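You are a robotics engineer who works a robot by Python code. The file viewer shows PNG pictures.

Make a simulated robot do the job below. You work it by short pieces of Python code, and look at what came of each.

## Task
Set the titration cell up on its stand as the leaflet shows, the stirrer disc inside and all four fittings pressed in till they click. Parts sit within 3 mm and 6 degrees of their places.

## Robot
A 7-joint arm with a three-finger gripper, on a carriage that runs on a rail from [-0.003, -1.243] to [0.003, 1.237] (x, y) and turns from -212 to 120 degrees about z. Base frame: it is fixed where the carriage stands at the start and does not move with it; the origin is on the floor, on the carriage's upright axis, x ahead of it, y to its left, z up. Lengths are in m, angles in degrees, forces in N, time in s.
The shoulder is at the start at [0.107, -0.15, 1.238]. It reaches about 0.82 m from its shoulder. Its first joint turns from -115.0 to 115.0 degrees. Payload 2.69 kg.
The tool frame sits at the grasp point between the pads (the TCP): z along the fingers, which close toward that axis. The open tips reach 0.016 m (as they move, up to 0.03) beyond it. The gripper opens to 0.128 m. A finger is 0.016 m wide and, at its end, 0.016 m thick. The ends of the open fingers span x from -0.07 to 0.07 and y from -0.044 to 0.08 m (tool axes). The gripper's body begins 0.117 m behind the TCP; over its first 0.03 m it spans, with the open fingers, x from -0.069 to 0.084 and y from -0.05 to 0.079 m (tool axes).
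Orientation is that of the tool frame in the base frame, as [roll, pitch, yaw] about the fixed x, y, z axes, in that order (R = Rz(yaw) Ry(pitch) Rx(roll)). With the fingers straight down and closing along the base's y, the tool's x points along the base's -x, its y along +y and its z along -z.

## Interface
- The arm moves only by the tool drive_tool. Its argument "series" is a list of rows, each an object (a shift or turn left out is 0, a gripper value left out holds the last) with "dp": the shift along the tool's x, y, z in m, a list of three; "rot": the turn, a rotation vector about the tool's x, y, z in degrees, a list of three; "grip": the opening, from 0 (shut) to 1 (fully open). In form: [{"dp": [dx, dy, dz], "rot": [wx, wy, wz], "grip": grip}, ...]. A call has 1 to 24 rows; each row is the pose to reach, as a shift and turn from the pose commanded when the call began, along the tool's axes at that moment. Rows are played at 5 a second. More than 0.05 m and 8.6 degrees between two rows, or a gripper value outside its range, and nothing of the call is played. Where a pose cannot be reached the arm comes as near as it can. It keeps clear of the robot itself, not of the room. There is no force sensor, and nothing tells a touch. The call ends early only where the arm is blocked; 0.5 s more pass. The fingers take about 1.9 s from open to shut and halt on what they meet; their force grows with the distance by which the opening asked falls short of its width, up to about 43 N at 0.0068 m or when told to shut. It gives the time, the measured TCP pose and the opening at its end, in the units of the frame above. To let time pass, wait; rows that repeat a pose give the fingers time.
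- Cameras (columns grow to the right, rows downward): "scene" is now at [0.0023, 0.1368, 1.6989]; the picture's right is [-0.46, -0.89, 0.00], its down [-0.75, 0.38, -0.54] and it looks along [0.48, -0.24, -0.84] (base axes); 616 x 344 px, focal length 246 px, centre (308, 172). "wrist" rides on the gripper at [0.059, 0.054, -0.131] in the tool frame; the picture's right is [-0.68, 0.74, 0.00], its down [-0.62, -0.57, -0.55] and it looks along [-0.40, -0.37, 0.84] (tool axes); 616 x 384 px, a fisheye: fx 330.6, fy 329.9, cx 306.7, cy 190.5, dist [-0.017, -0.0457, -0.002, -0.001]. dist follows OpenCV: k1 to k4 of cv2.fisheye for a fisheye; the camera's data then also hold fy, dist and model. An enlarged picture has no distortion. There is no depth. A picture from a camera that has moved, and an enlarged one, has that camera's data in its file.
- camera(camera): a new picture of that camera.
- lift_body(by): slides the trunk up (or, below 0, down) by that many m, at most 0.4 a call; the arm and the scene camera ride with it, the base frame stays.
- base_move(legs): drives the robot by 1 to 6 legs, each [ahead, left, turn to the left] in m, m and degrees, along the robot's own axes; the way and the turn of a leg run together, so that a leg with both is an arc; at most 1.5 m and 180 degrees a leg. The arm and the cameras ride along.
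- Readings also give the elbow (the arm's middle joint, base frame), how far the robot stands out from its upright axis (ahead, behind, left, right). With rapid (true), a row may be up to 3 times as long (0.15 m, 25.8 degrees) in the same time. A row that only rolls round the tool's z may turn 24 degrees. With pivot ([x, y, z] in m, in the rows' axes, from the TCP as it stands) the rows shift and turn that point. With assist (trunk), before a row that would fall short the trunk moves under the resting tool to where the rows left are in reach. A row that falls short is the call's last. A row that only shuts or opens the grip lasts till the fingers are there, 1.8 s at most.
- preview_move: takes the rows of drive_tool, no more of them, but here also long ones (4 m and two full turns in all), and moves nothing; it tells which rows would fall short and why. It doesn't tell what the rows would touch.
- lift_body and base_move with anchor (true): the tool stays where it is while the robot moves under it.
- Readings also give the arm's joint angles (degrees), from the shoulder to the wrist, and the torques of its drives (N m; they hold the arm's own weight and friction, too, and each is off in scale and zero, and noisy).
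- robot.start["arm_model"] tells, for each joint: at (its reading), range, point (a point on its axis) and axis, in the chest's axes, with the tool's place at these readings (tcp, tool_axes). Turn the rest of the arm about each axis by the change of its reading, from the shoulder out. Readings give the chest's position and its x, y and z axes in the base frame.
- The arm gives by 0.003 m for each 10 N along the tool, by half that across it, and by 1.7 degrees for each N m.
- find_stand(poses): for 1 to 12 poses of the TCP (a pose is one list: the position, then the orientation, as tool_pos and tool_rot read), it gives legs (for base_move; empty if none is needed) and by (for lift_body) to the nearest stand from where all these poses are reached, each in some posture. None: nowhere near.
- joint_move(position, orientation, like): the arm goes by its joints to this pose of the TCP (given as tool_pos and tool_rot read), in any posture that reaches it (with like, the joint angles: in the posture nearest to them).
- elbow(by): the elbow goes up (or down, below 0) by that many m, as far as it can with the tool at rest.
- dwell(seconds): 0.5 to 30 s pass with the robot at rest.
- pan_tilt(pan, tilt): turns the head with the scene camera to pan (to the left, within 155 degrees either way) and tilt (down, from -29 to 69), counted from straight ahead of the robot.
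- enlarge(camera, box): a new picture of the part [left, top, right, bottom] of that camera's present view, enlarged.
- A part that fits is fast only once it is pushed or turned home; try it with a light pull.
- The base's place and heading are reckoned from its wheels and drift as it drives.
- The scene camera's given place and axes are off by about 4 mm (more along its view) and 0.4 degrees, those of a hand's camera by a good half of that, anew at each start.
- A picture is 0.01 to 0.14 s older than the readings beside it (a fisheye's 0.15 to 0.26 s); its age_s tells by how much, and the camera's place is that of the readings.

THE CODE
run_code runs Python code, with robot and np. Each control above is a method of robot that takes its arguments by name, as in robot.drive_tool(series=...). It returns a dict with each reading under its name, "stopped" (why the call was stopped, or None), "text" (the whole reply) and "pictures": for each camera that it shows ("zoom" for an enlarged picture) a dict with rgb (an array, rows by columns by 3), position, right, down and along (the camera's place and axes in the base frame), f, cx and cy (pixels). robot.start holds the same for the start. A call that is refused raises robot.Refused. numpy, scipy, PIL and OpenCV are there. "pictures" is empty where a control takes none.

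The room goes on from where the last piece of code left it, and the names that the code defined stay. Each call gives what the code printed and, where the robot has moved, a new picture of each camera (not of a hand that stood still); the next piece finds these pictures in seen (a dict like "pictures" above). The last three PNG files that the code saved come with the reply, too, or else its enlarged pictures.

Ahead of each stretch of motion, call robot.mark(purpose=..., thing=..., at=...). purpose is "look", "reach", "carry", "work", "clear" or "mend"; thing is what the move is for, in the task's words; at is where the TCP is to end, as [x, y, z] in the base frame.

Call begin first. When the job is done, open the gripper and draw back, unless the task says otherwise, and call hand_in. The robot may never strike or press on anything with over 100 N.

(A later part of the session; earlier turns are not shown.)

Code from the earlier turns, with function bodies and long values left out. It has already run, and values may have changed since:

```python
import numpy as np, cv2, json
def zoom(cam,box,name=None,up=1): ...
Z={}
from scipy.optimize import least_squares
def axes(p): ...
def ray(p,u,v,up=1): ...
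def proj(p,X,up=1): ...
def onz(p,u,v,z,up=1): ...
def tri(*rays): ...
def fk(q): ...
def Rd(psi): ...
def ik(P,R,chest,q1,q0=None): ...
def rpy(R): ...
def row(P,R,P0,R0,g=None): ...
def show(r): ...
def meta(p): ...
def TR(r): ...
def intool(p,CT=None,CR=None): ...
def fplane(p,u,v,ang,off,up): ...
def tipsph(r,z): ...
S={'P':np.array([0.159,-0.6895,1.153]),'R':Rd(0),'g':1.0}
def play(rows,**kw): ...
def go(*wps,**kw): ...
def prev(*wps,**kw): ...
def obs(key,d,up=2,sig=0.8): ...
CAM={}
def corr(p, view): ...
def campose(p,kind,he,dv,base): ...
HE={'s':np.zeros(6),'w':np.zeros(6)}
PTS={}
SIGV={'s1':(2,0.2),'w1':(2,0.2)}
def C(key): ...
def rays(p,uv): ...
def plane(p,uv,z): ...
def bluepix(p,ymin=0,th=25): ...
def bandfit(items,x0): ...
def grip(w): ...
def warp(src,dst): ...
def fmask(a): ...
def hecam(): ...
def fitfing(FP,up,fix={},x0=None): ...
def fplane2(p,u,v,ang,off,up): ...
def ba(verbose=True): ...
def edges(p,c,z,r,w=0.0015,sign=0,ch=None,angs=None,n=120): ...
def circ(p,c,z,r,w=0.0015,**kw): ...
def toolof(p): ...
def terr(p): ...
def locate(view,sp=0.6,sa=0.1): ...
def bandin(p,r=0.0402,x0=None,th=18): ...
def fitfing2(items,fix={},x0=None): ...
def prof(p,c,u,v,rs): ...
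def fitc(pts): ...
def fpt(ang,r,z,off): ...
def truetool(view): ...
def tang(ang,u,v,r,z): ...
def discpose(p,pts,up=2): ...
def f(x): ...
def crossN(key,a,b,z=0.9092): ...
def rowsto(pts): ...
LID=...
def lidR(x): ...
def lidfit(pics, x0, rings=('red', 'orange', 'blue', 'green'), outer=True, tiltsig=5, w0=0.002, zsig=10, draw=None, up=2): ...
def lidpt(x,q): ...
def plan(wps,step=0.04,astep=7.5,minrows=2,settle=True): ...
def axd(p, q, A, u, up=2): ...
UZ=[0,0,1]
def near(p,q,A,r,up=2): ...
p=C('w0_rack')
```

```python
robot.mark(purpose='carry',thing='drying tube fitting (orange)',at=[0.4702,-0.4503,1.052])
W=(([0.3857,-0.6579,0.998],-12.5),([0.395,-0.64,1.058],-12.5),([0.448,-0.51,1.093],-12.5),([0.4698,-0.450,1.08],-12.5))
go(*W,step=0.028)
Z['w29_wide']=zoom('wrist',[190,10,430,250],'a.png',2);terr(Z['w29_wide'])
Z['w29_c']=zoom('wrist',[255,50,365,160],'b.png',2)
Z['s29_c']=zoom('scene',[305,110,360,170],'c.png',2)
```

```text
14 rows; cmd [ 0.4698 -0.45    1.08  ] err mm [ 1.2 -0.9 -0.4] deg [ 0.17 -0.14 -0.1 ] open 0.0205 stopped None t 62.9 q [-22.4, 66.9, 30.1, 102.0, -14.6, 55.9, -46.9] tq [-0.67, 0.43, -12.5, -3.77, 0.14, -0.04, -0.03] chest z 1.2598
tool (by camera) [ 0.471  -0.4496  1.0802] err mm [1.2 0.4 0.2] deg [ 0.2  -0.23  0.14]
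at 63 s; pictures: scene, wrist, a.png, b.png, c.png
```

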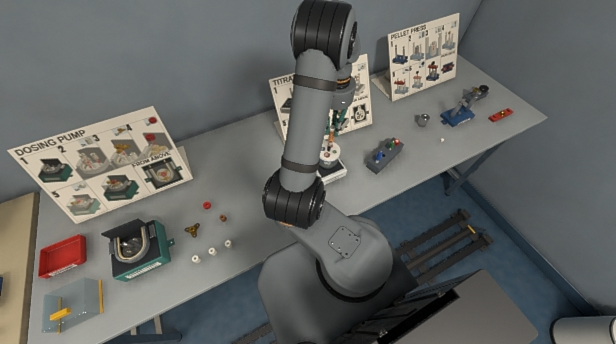

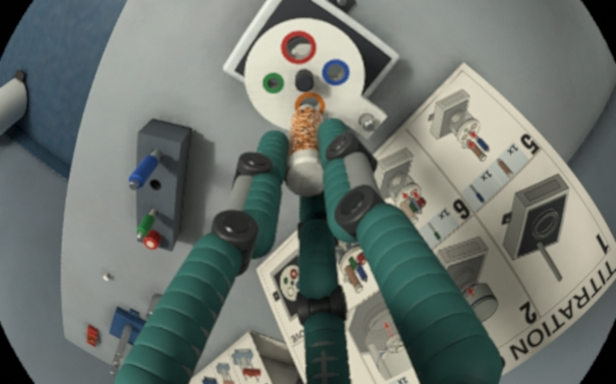

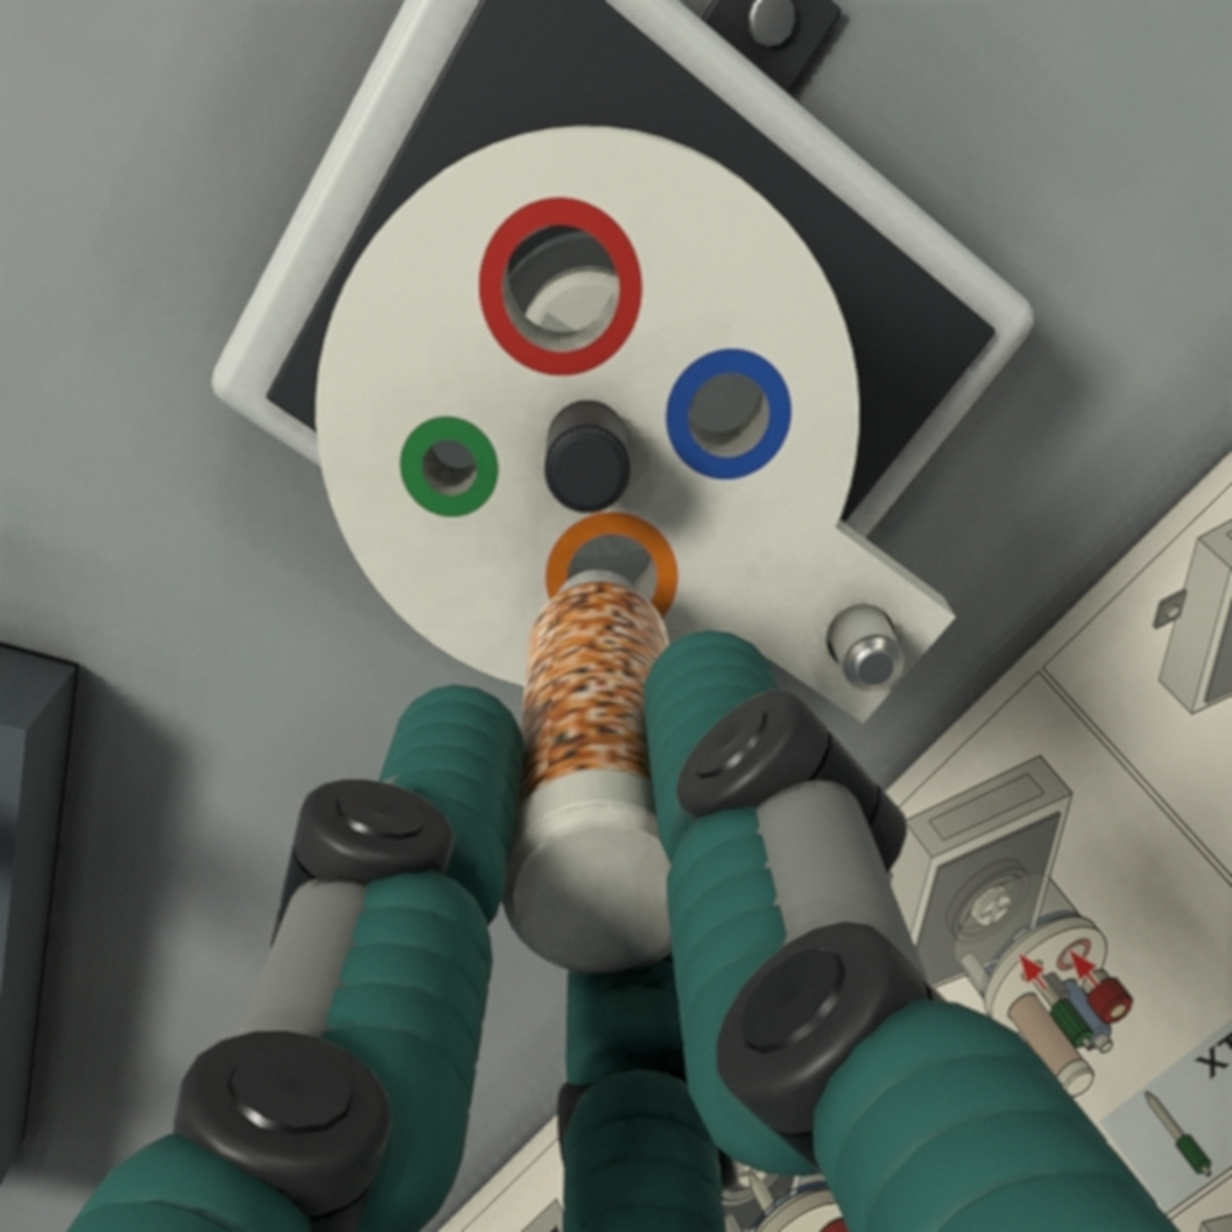

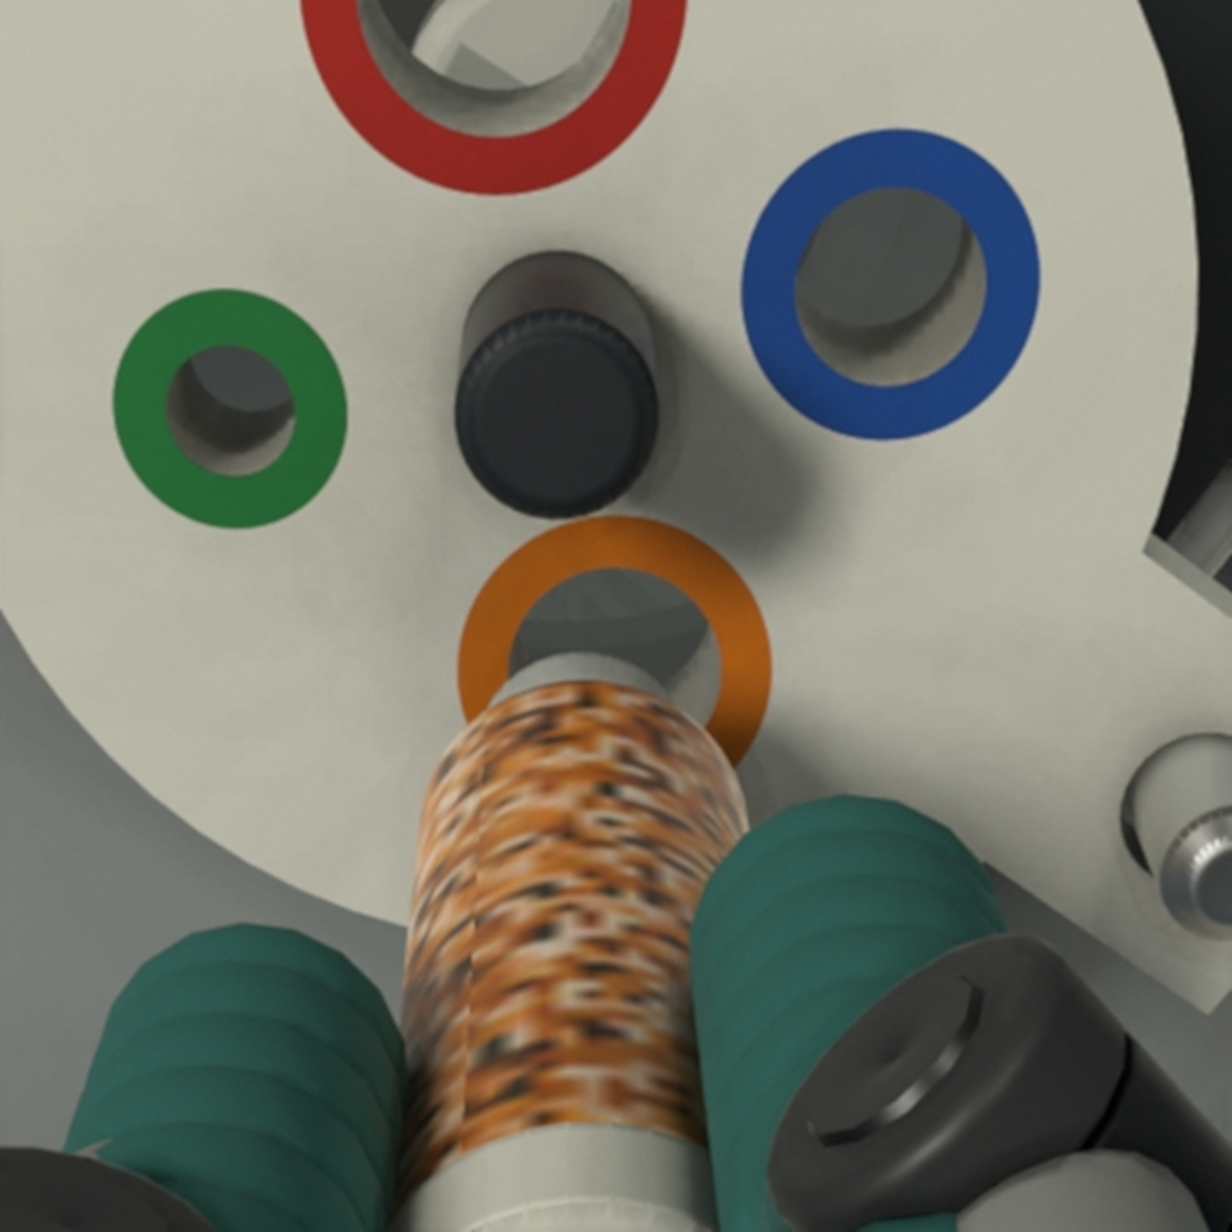

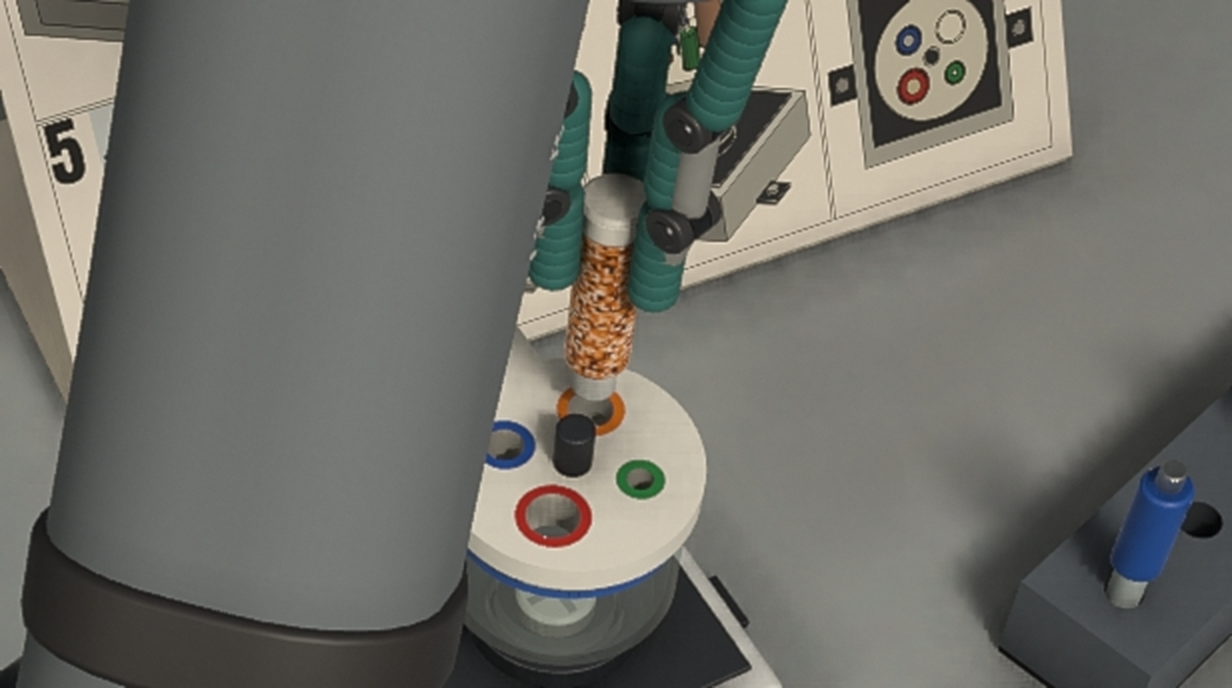

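```python
def revfit(feats,x0,sig,up=2):
    # body of revolution; x: top centre (mm) and the axis' lean (deg toward +x, +y going down); feats: (pic,kind,r mm,s mm,points)
    def axis(x): u=np.array([np.tan(np.radians(x[3])),np.tan(np.radians(x[4])),-1.]);return u/np.linalg.norm(u)
    def f(x):
        u=axis(x);A=x[:3]*1e-3;out=[]
        for p,kind,r_,s_,pts in feats:
            D=rays(p,np.array(pts,float)/up);o=p['position']
            if kind=='t':
                n=np.cross(D,u);n/=np.linalg.norm(n,axis=1)[:,None];out.append(np.abs(n@(o-A))*1000-r_)
            else:
                c=A+u*s_*1e-3;X=o+D*(((c-o)@u)/(D@u))[:,None];out.append(np.linalg.norm(X-c,axis=1)*1000-r_)
        return np.r_[np.concatenate(out)/0.1,(x-x0)/sig]
    s=least_squares(f,np.array(x0,float),loss='soft_l1');print('rev',s.x.round(2),'res mm',(s.fun[:-5]*0.1).round(2))
    return s.x,(lambda d:s.x[:3]*1e-3+axis(s.x)*d*1e-3)
def ttool(view):
    CT,CR=hecam();pos,Rm=CAM[view];Rt=Rm@CR.T;return pos-Rt@CT,Rt
def setcam(view,key): CAM[view]=campose(Z[key],view[0],HE[view[0]],np.zeros(6),None)
obs('w29_wide',dict(FR=(266,399),BL=(997,332),screw=(772,21),rod=(875,667),rb2=(77,663),rk2=(25,729)))
locate('w29',0.9,0.06);Pt,Rt=truetool('w29')
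x29=lidfit([C('w29_wide'),C('w29_c')],[454.3,-434.3,980.5,0,0,0],rings=('red','blue','green','orange'))
hole=lidpt(x29,LID['orange'][0]);print('hole',hole)
CAM['w28']=CAM['w29']
p28=dict(Z['w28_o']);p28=corr(p28,'w29');p=C('w29_c')
xo,ax=revfit([(p,'t',10.5,0,[(418,850),(406,980),(748,822)]),(p,'c',10.5,71.0,[(585,680),(520,695),(470,725),(440,765),(650,694),(700,728),(732,770)]),(p,'c',11.05,8.9,[(585,1122),(500,1135),(440,1168),(680,1137)])],np.r_[Pt*1000,0,0],[0.15,0.15,3,2,2])
print('tool',Pt,'shoulder',ax(71),'stem end',ax(86))
for s_ in (83,85,87,89): print(s_,revfit([(p,'c',7.2,s_,[(588,651),(540,661),(505,685),(630,660),(660,684)])],xo,[1e-3]*5)[0][:0])
```

```text
w29 dv [-1.54 -3.07  1.55 -0.03  0.02 -0.02] res [ 0.1 -0.9 -0.3  0.2  0.6 -0.7 -0.7  0.7 -0.1  0.3 -0.3  0.8]
w29 true tool [ 0.4692 -0.4531  1.0818] minus cmd mm [-0.6 -3.1  1.8] deg [ 0.18 -0.21  0.11]
lid [ 454.57 -434.7   980.42   -0.01    0.1     0.12] inliers 940 / 1096
hole [ 0.4706 -0.4507  0.9804]
rev [ 469.19 -453.1  1081.11   -0.02    0.26] res mm [-0.01 -0.07 -0.01  0.11 -0.04  0.04 -0.05  0.03 -0.07 -0.04 -0.08  0.06  0.02 -0.01]
tool [ 0.4692 -0.4531  1.0818] shoulder [ 0.4692 -0.4528  1.0101] stem end [ 0.4692 -0.4527  0.9951]
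rev [ 469.19 -453.1  1081.11   -0.02    0.26] res mm [1.22 1.06 0.84 1.17 0.76]
83 []
rev [ 469.19 -453.1  1081.11   -0.02    0.26] res mm [0.55 0.44 0.35 0.56 0.28]
85 []
rev [ 469.19 -453.1  1081.11   -0.02    0.26] res mm [-0.12 -0.17 -0.1  -0.04 -0.18]
87 []
rev [ 469.19 -453.1  1081.11   -0.02    0.26] res mm [-0.8  -0.77 -0.51 -0.63 -0.59]
89 []
at 63 s; pictures: none, as the robot has not moved
```

```python
go(([0.4698,-0.450,1.0715],-12.5),step=0.005)
Z['w30_wide']=zoom('wrist',[190,10,430,250],'a.png',2);terr(Z['w30_wide'])
Z['w30_c']=zoom('wrist',[255,50,365,160],'b.png',2)
setcam('w30','w30_wide');Pt,Rt=truetool('w30')
x30=lidfit([C('w30_wide'),C('w30_c')],[454.3,-434.3,980.5,0,0,0],w0=0.003)
P29,R29=ttool('w29');tipT=R29.T@(ax(87)-P29);print('tip in tool',tipT*1000)
print('tip - hole mm',((Pt+Rt@tipT)-lidpt(x30,LID['orange'][0]))*1000)
```

```text
5 rows; cmd [ 0.4698 -0.45    1.0715] err mm [ 0.5 -0.8 -0.7] deg [ 0.15 -0.24 -0.1 ] open 0.0205 stopped None t 64.2 q [-22.7, 67.4, 31.1, 102.7, -13.9, 53.9, -46.5] tq [-0.76, 0.24, -12.26, -3.84, 0.09, -0.01, 0.02] chest z 1.2598
tool (by camera) [ 0.471  -0.4499  1.0721] err mm [1.2 0.1 0.6] deg [ 0.26 -0.33 -0.04]
w30 true tool [ 0.4708 -0.4501  1.0722] minus cmd mm [ 1.  -0.1  0.7] deg [ 0.26 -0.33 -0.04]
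lid [ 454.91 -433.92  979.92   -0.13    0.12    0.06] inliers 949 / 1077
tip in tool [ 0.3587  0.0103 87.7007]
tip - hole mm [0.1327 0.3105 4.6009]
at 64 s; pictures: scene, wrist, a.png, b.png
```

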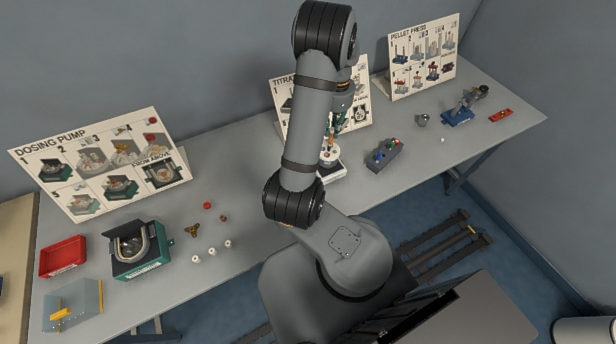

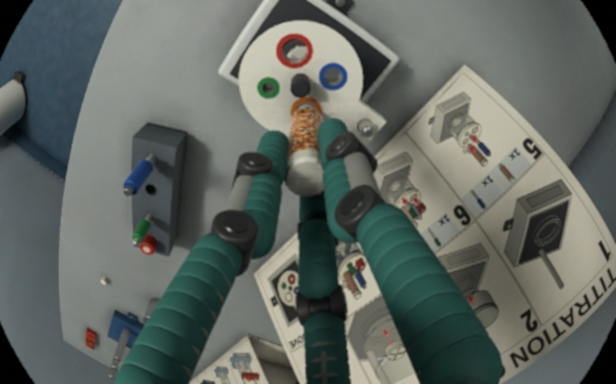

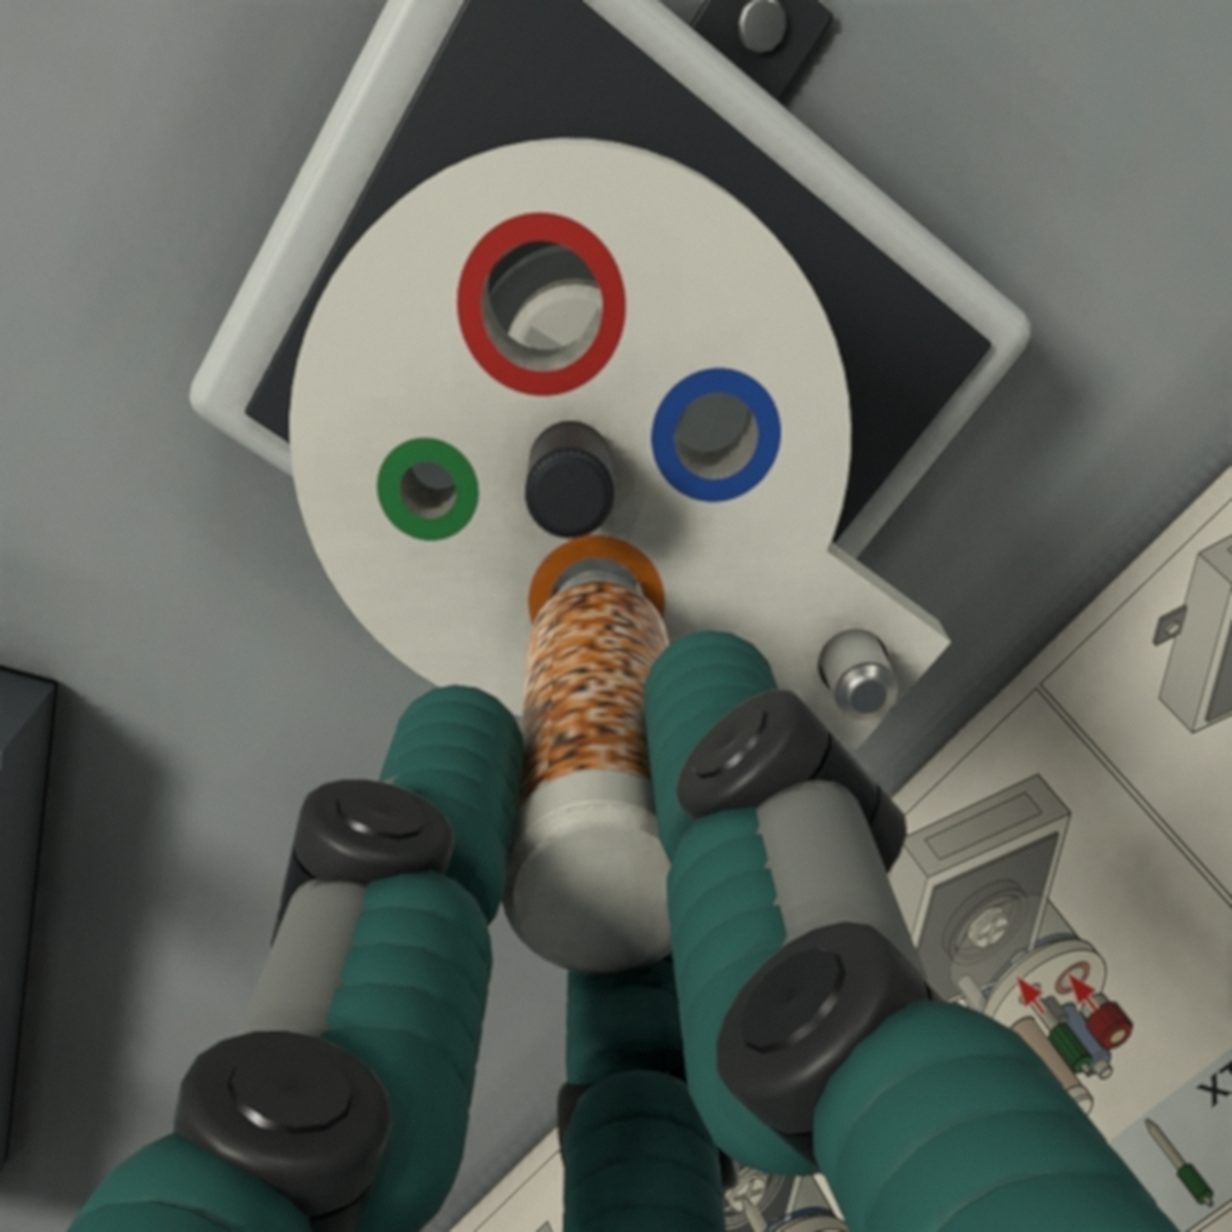

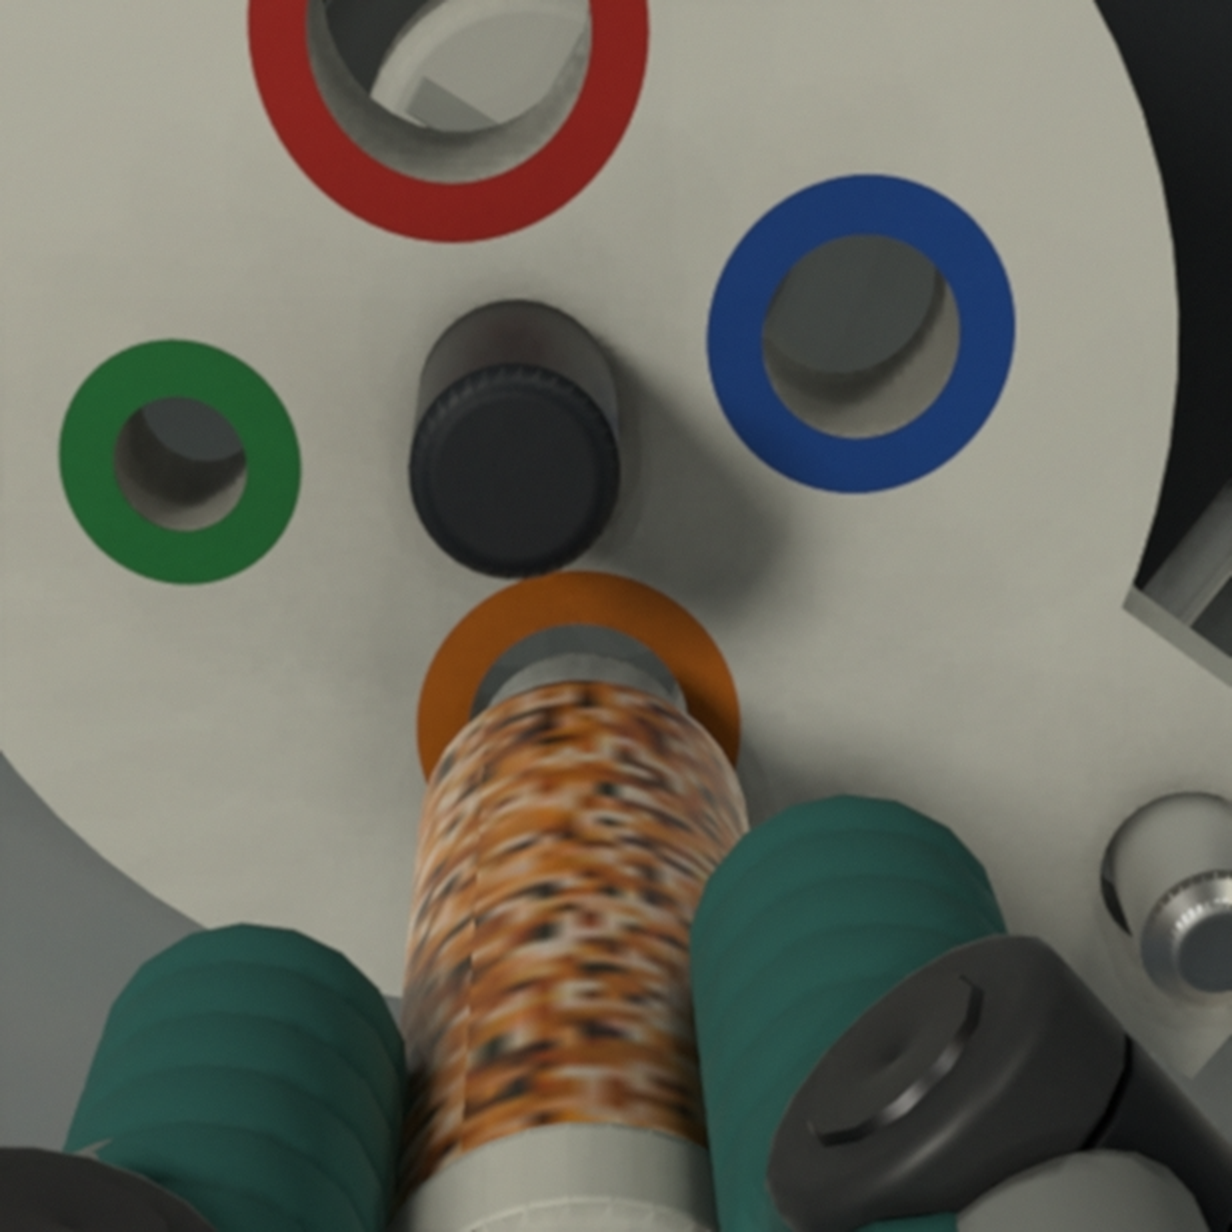

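```python
robot.mark(purpose='work',thing='drying tube fitting (orange)',at=[0.4697,-0.4503,1.048])
go(([0.4697,-0.4503,1.0615],-12.5),step=0.004)
def look(view,tipT,name,rings=('red','orange','blue','green'),wide=[190,10,430,250],cl=[255,50,365,170],x0=None):
    Z[view+'_wide']=zoom('wrist',wide)
    Z[view+'_c']=zoom('wrist',cl,'a.png',2)
    setcam(view,view+'_wide');Pt,Rt=truetool(view)
    x=lidfit([C(view+'_wide'),C(view+'_c')],[454.6,-434.3,980.4,0,0,0] if x0 is None else x0,rings=rings,w0=0.003)
    print('tip - hole mm',(((Pt+Rt@tipT)-lidpt(x,LID[name][0]))*1000).round(2),'| tool - lid z',round(Pt[2]*1000-x[2],2),'| cmd - lid(980.4) z',round(S['P'][2]*1000-980.4,2))
    return x
look('w31',tipT,'orange');
```

```text
6 rows; cmd [ 0.4697 -0.4503  1.0615] err mm [-1.2  0.2 -0.3] deg [ 0.15 -0.24 -0.1 ] open 0.0205 stopped None t 65.6 q [-23.1, 67.8, 32.3, 103.1, -13.3, 51.9, -46.0] tq [0.58, -0.22, -12.21, -3.97, -0.05, 0.12, -0.02] chest z 1.2598
w31 true tool [ 0.4692 -0.4515  1.0623] minus cmd mm [-0.5 -1.2  0.8] deg [ 0.1  -0.31 -0.04]
lid [ 453.53 -435.06  980.43   -0.23    0.21    0.36] inliers 922 / 1055
tip - hole mm [-0.13 -0.12 -5.64] | tool - lid z 81.9 | cmd - lid(980.4) z 81.1
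at 66 s; pictures: scene, wrist, a.png
```

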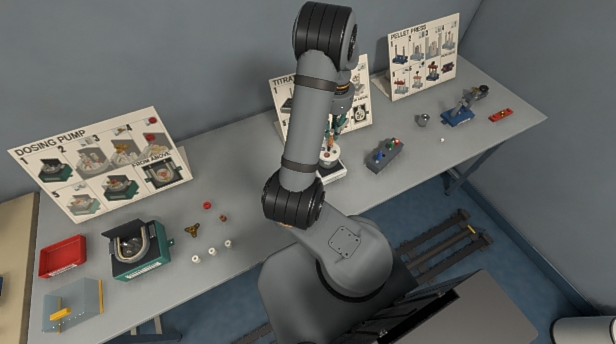

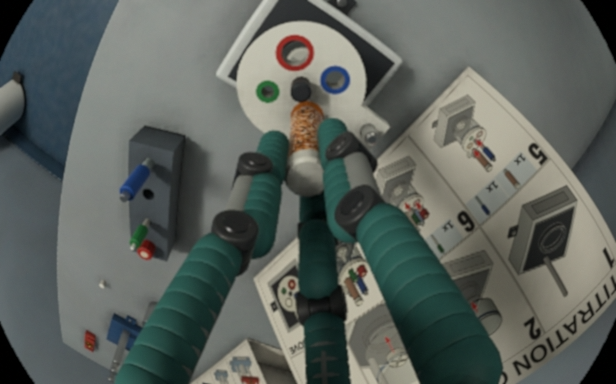

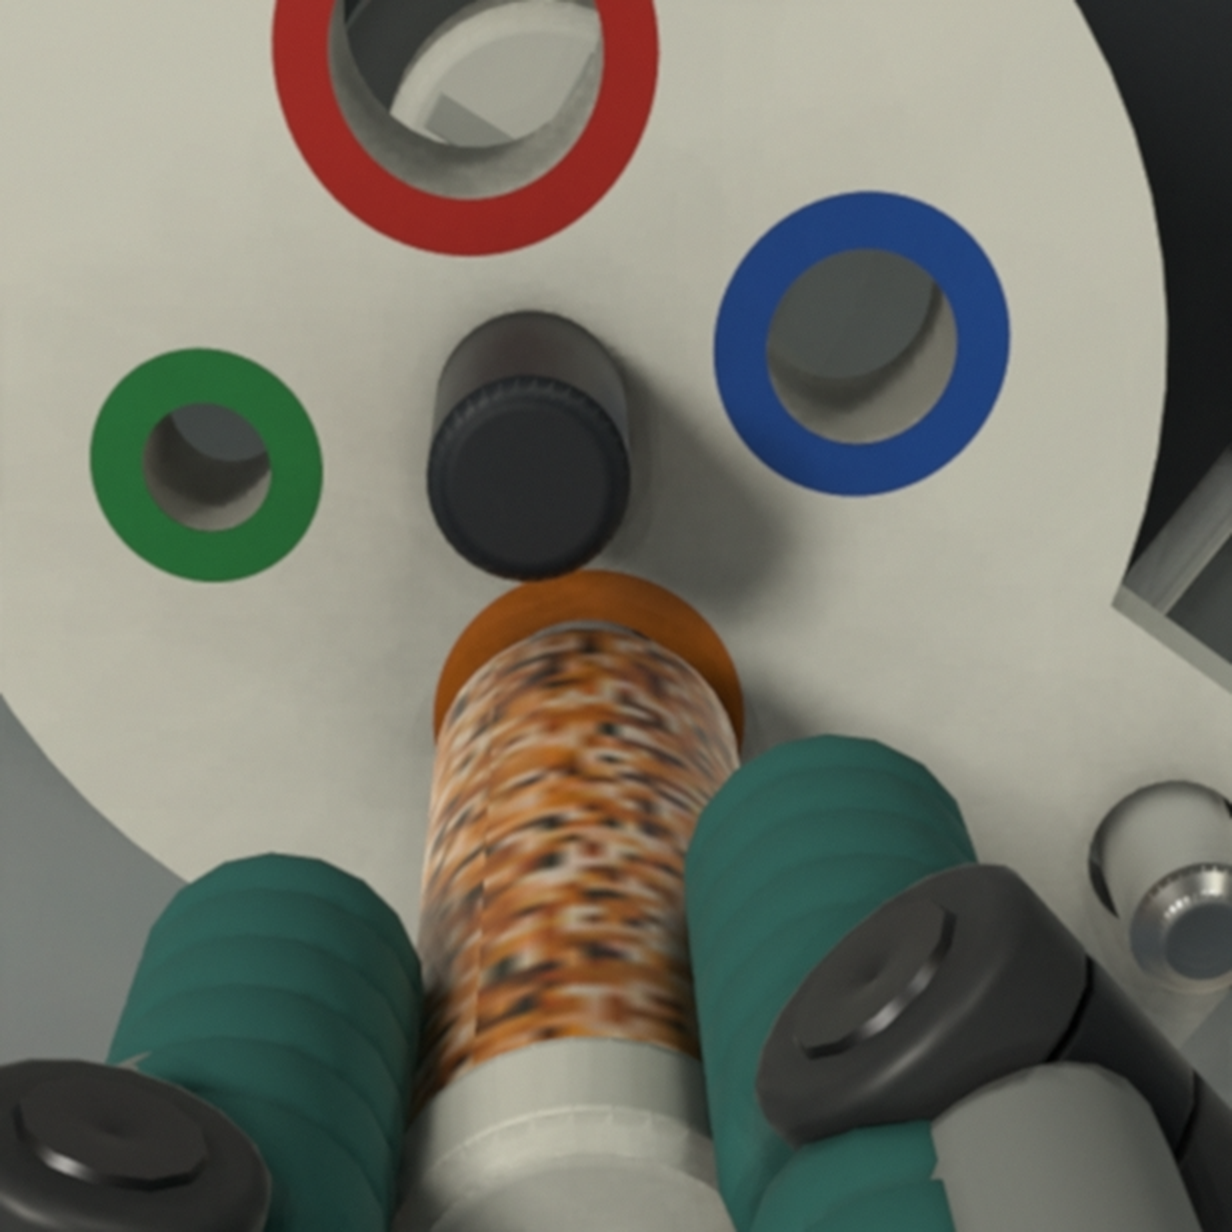

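```python
go(([0.4697,-0.4503,1.046],-12.5),step=0.004)
look('w32',tipT,'orange',rings=('red','blue','green'));
```

```text
7 rows; cmd [ 0.4697 -0.4503  1.046 ] err mm [ 0.1 -1.7  6.5] deg [ 0.05 -0.22  0.  ] open 0.0205 stopped None t 67.1 q [-23.2, 67.9, 34.0, 103.2, -12.8, 49.8, -45.3] tq [0.57, 0.18, -8.26, -1.55, -0.15, -0.07, 0.04] chest z 1.26
w32 true tool [ 0.4698 -0.4511  1.052 ] minus cmd mm [ 0.1 -0.8  6. ] deg [ 0.11 -0.27  0.07]
lid [ 453.68 -434.51  980.69   -0.12    0.41    0.33] inliers 836 / 875
tip - hole mm [  0.26  -0.26 -16.2 ] | tool - lid z 71.3 | cmd - lid(980.4) z 65.6
at 67 s; pictures: scene, wrist, a.png
```

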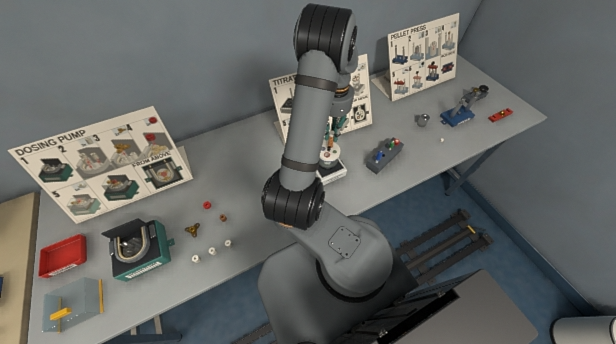

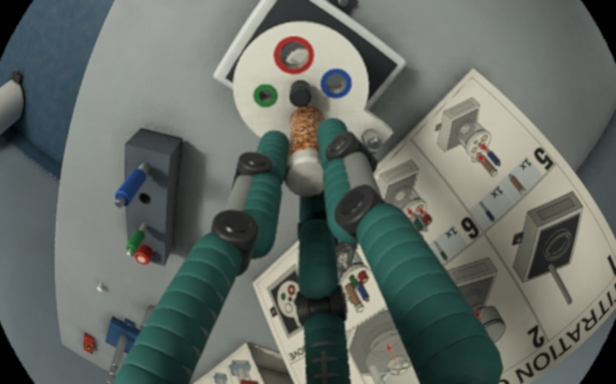

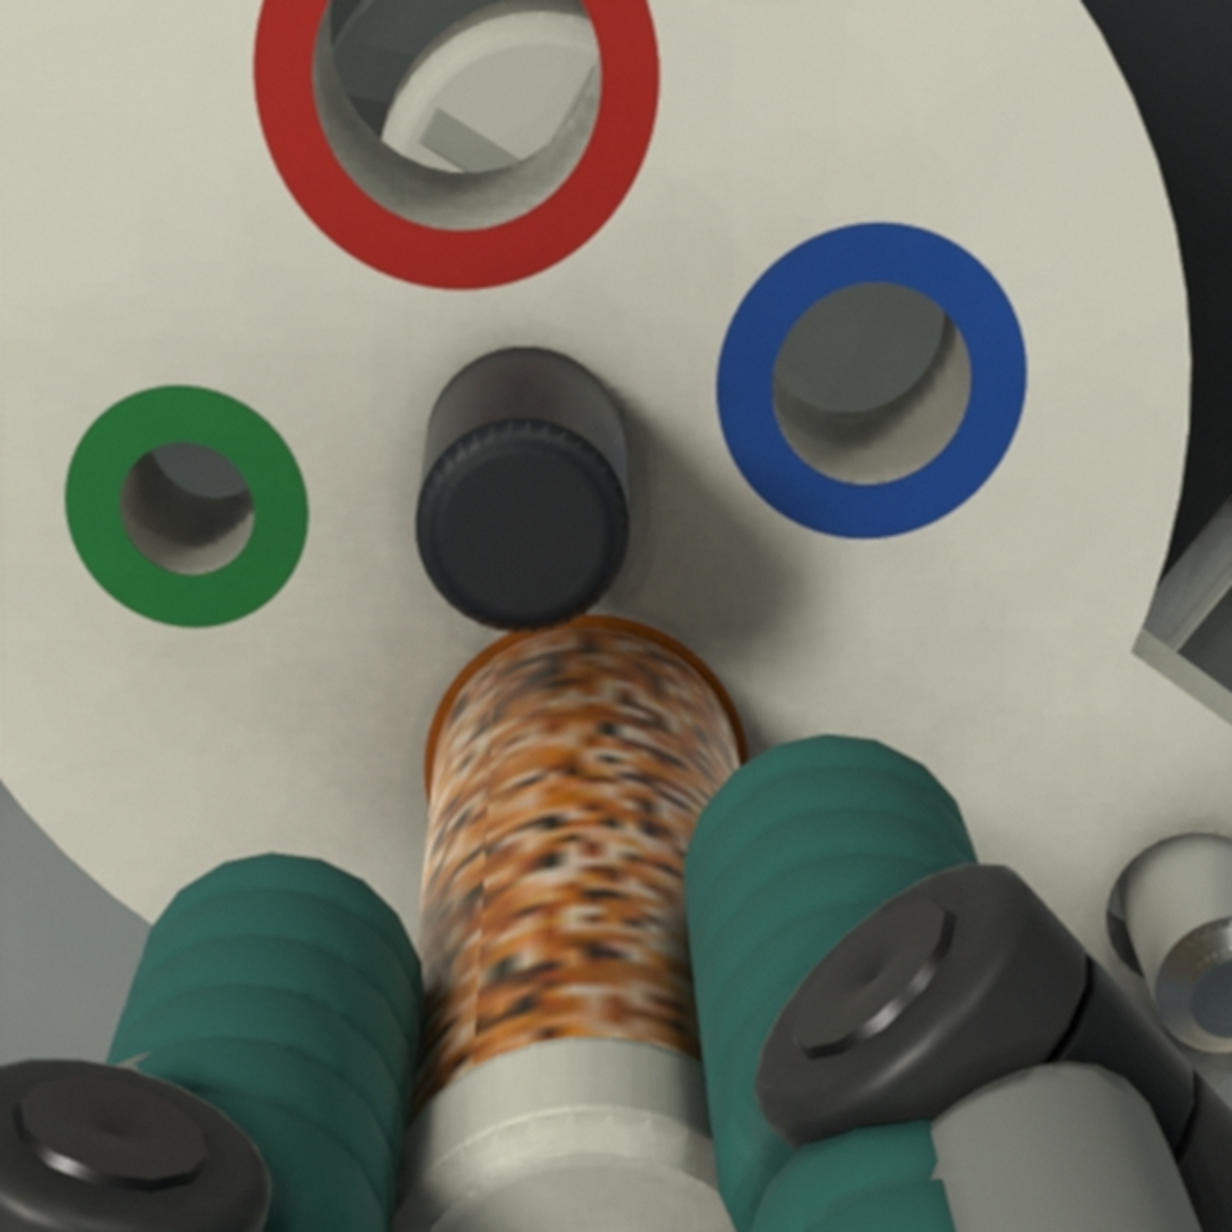

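```python
go(([0.4697,-0.4503,1.0545],-12.5),step=0.004)
look('w33',tipT,'orange',rings=('red','blue','green'));
```

```text
6 rows; cmd [ 0.4697 -0.4503  1.0545] err mm [-0.4 -2.1  0.1] deg [ 0.15 -0.24 -0.1 ] open 0.0205 stopped None t 68.4 q [-23.1, 67.8, 33.4, 103.3, -12.9, 50.4, -45.6] tq [0.05, -0.01, -12.86, -4.3, -0.01, 0.02, 0.03] chest z 1.259
w33 true tool [ 0.4702 -0.4517  1.0552] minus cmd mm [ 0.5 -1.4  0.7] deg [ 0.26 -0.2   0.04]
lid [ 453.99 -434.92  983.89   -0.16    0.52    0.33] inliers 832 / 875
tip - hole mm [  0.24  -0.22 -16.19] | tool - lid z 71.27 | cmd - lid(980.4) z 74.1
at 68 s; pictures: scene, wrist, a.png
```

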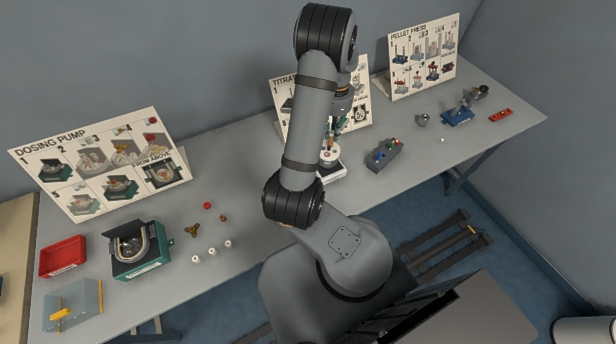

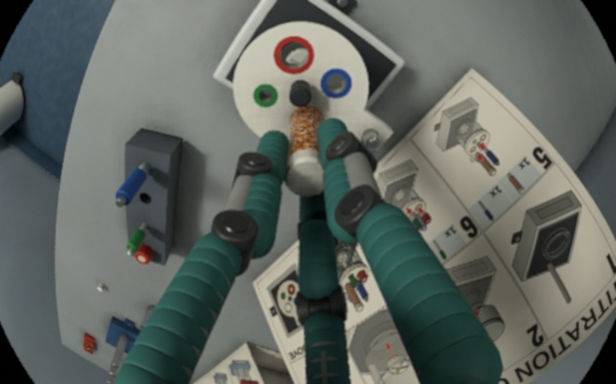

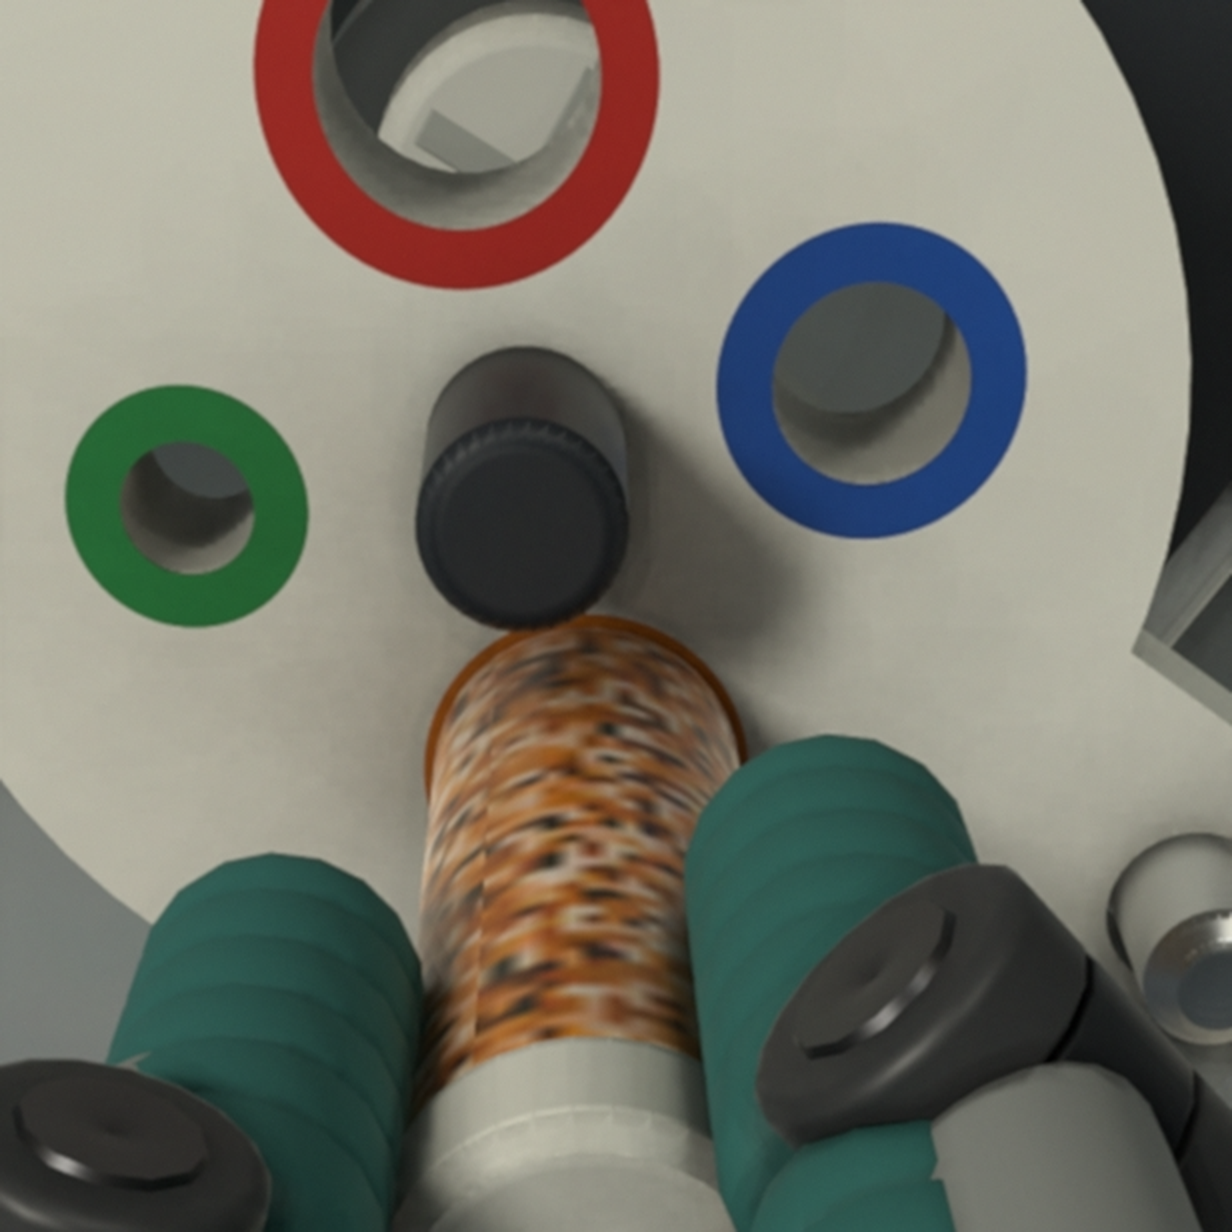

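```python
go(([0.4699,-0.4501,1.0500],-12.5),step=0.004,settle=False)
robot.mark(purpose='clear',thing='drying tube fitting (orange)',at=[0.4699,-0.4501,1.095])
grip(0.033)
look('w34',tipT,'orange',rings=('red','blue','green'))
robot.mark(purpose='reach',thing='electrode fitting (blue)',at=[0.372,-0.6161,0.9625])
W=(([0.4699,-0.4501,1.082],-12.5,0.033),([0.455,-0.478,1.10],-11,0.033),([0.385,-0.595,1.05],-2,0.033),([0.3722,-0.6156,1.015],0,0.032),([0.3722,-0.6156,0.998],0,0.032))
go(*W,step=0.028)
Z['w35_wide']=zoom('wrist',[195,0,425,230],'b.png',2);terr(Z['w35_wide'])
Z['w35_c']=zoom('wrist',[268,82,348,162],'c.png',2)
```

```text
3 rows; cmd [ 0.4699 -0.4501  1.05  ] err mm [-0.6 -0.6  1.9] deg [ 0.05 -0.22 -0.1 ] open 0.0205 stopped None t 69.3 q [-23.3, 67.9, 33.8, 103.5, -12.8, 49.7, -45.2] tq [-0.41, 0.27, -11.8, -3.18, 0.19, -0.04, 0.02] chest z 1.2592
1 rows; cmd [ 0.4699 -0.4501  1.05  ] err mm [ 1.1 -0.8  1. ] deg [ 0.05 -0.22 -0.1 ] open 0.0327 stopped None t 70.1 q [-23.3, 68.0, 33.8, 103.6, -12.7, 49.5, -45.1] tq [0.29, -0.09, -12.5, -3.7, 0.07, 0.02, -0.03] chest z 1.259
w34 true tool [ 0.4701 -0.4506  1.051 ] minus cmd mm [ 0.2 -0.5  1. ] deg [ 0.14 -0.2  -0.06]
lid [ 453.87 -433.88  980.83   -0.25    0.18    0.21] inliers 836 / 880
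tip - hole mm [  0.28  -0.39 -17.42] | tool - lid z 70.17 | cmd - lid(980.4) z 69.6
13 rows; cmd [ 0.3722 -0.6156  0.998 ] err mm [ 0.2 -0.1 -1.1] deg [ 0.3 -0.1  0. ] open 0.0327 stopped None t 73.0 q [-2.9, 70.4, 45.8, 94.9, -11.7, 46.0, -79.5] tq [-0.94, 0.07, -14.38, -3.33, 0.05, -0.03, 0.06] chest z 1.2602
tool (by camera) [ 0.3725 -0.6169  0.998 ] err mm [ 0.3 -1.3  0. ] deg [ 0.21 -0.12  0.12]
at 73 s; pictures: scene, wrist, a.png, b.png, c.png
```

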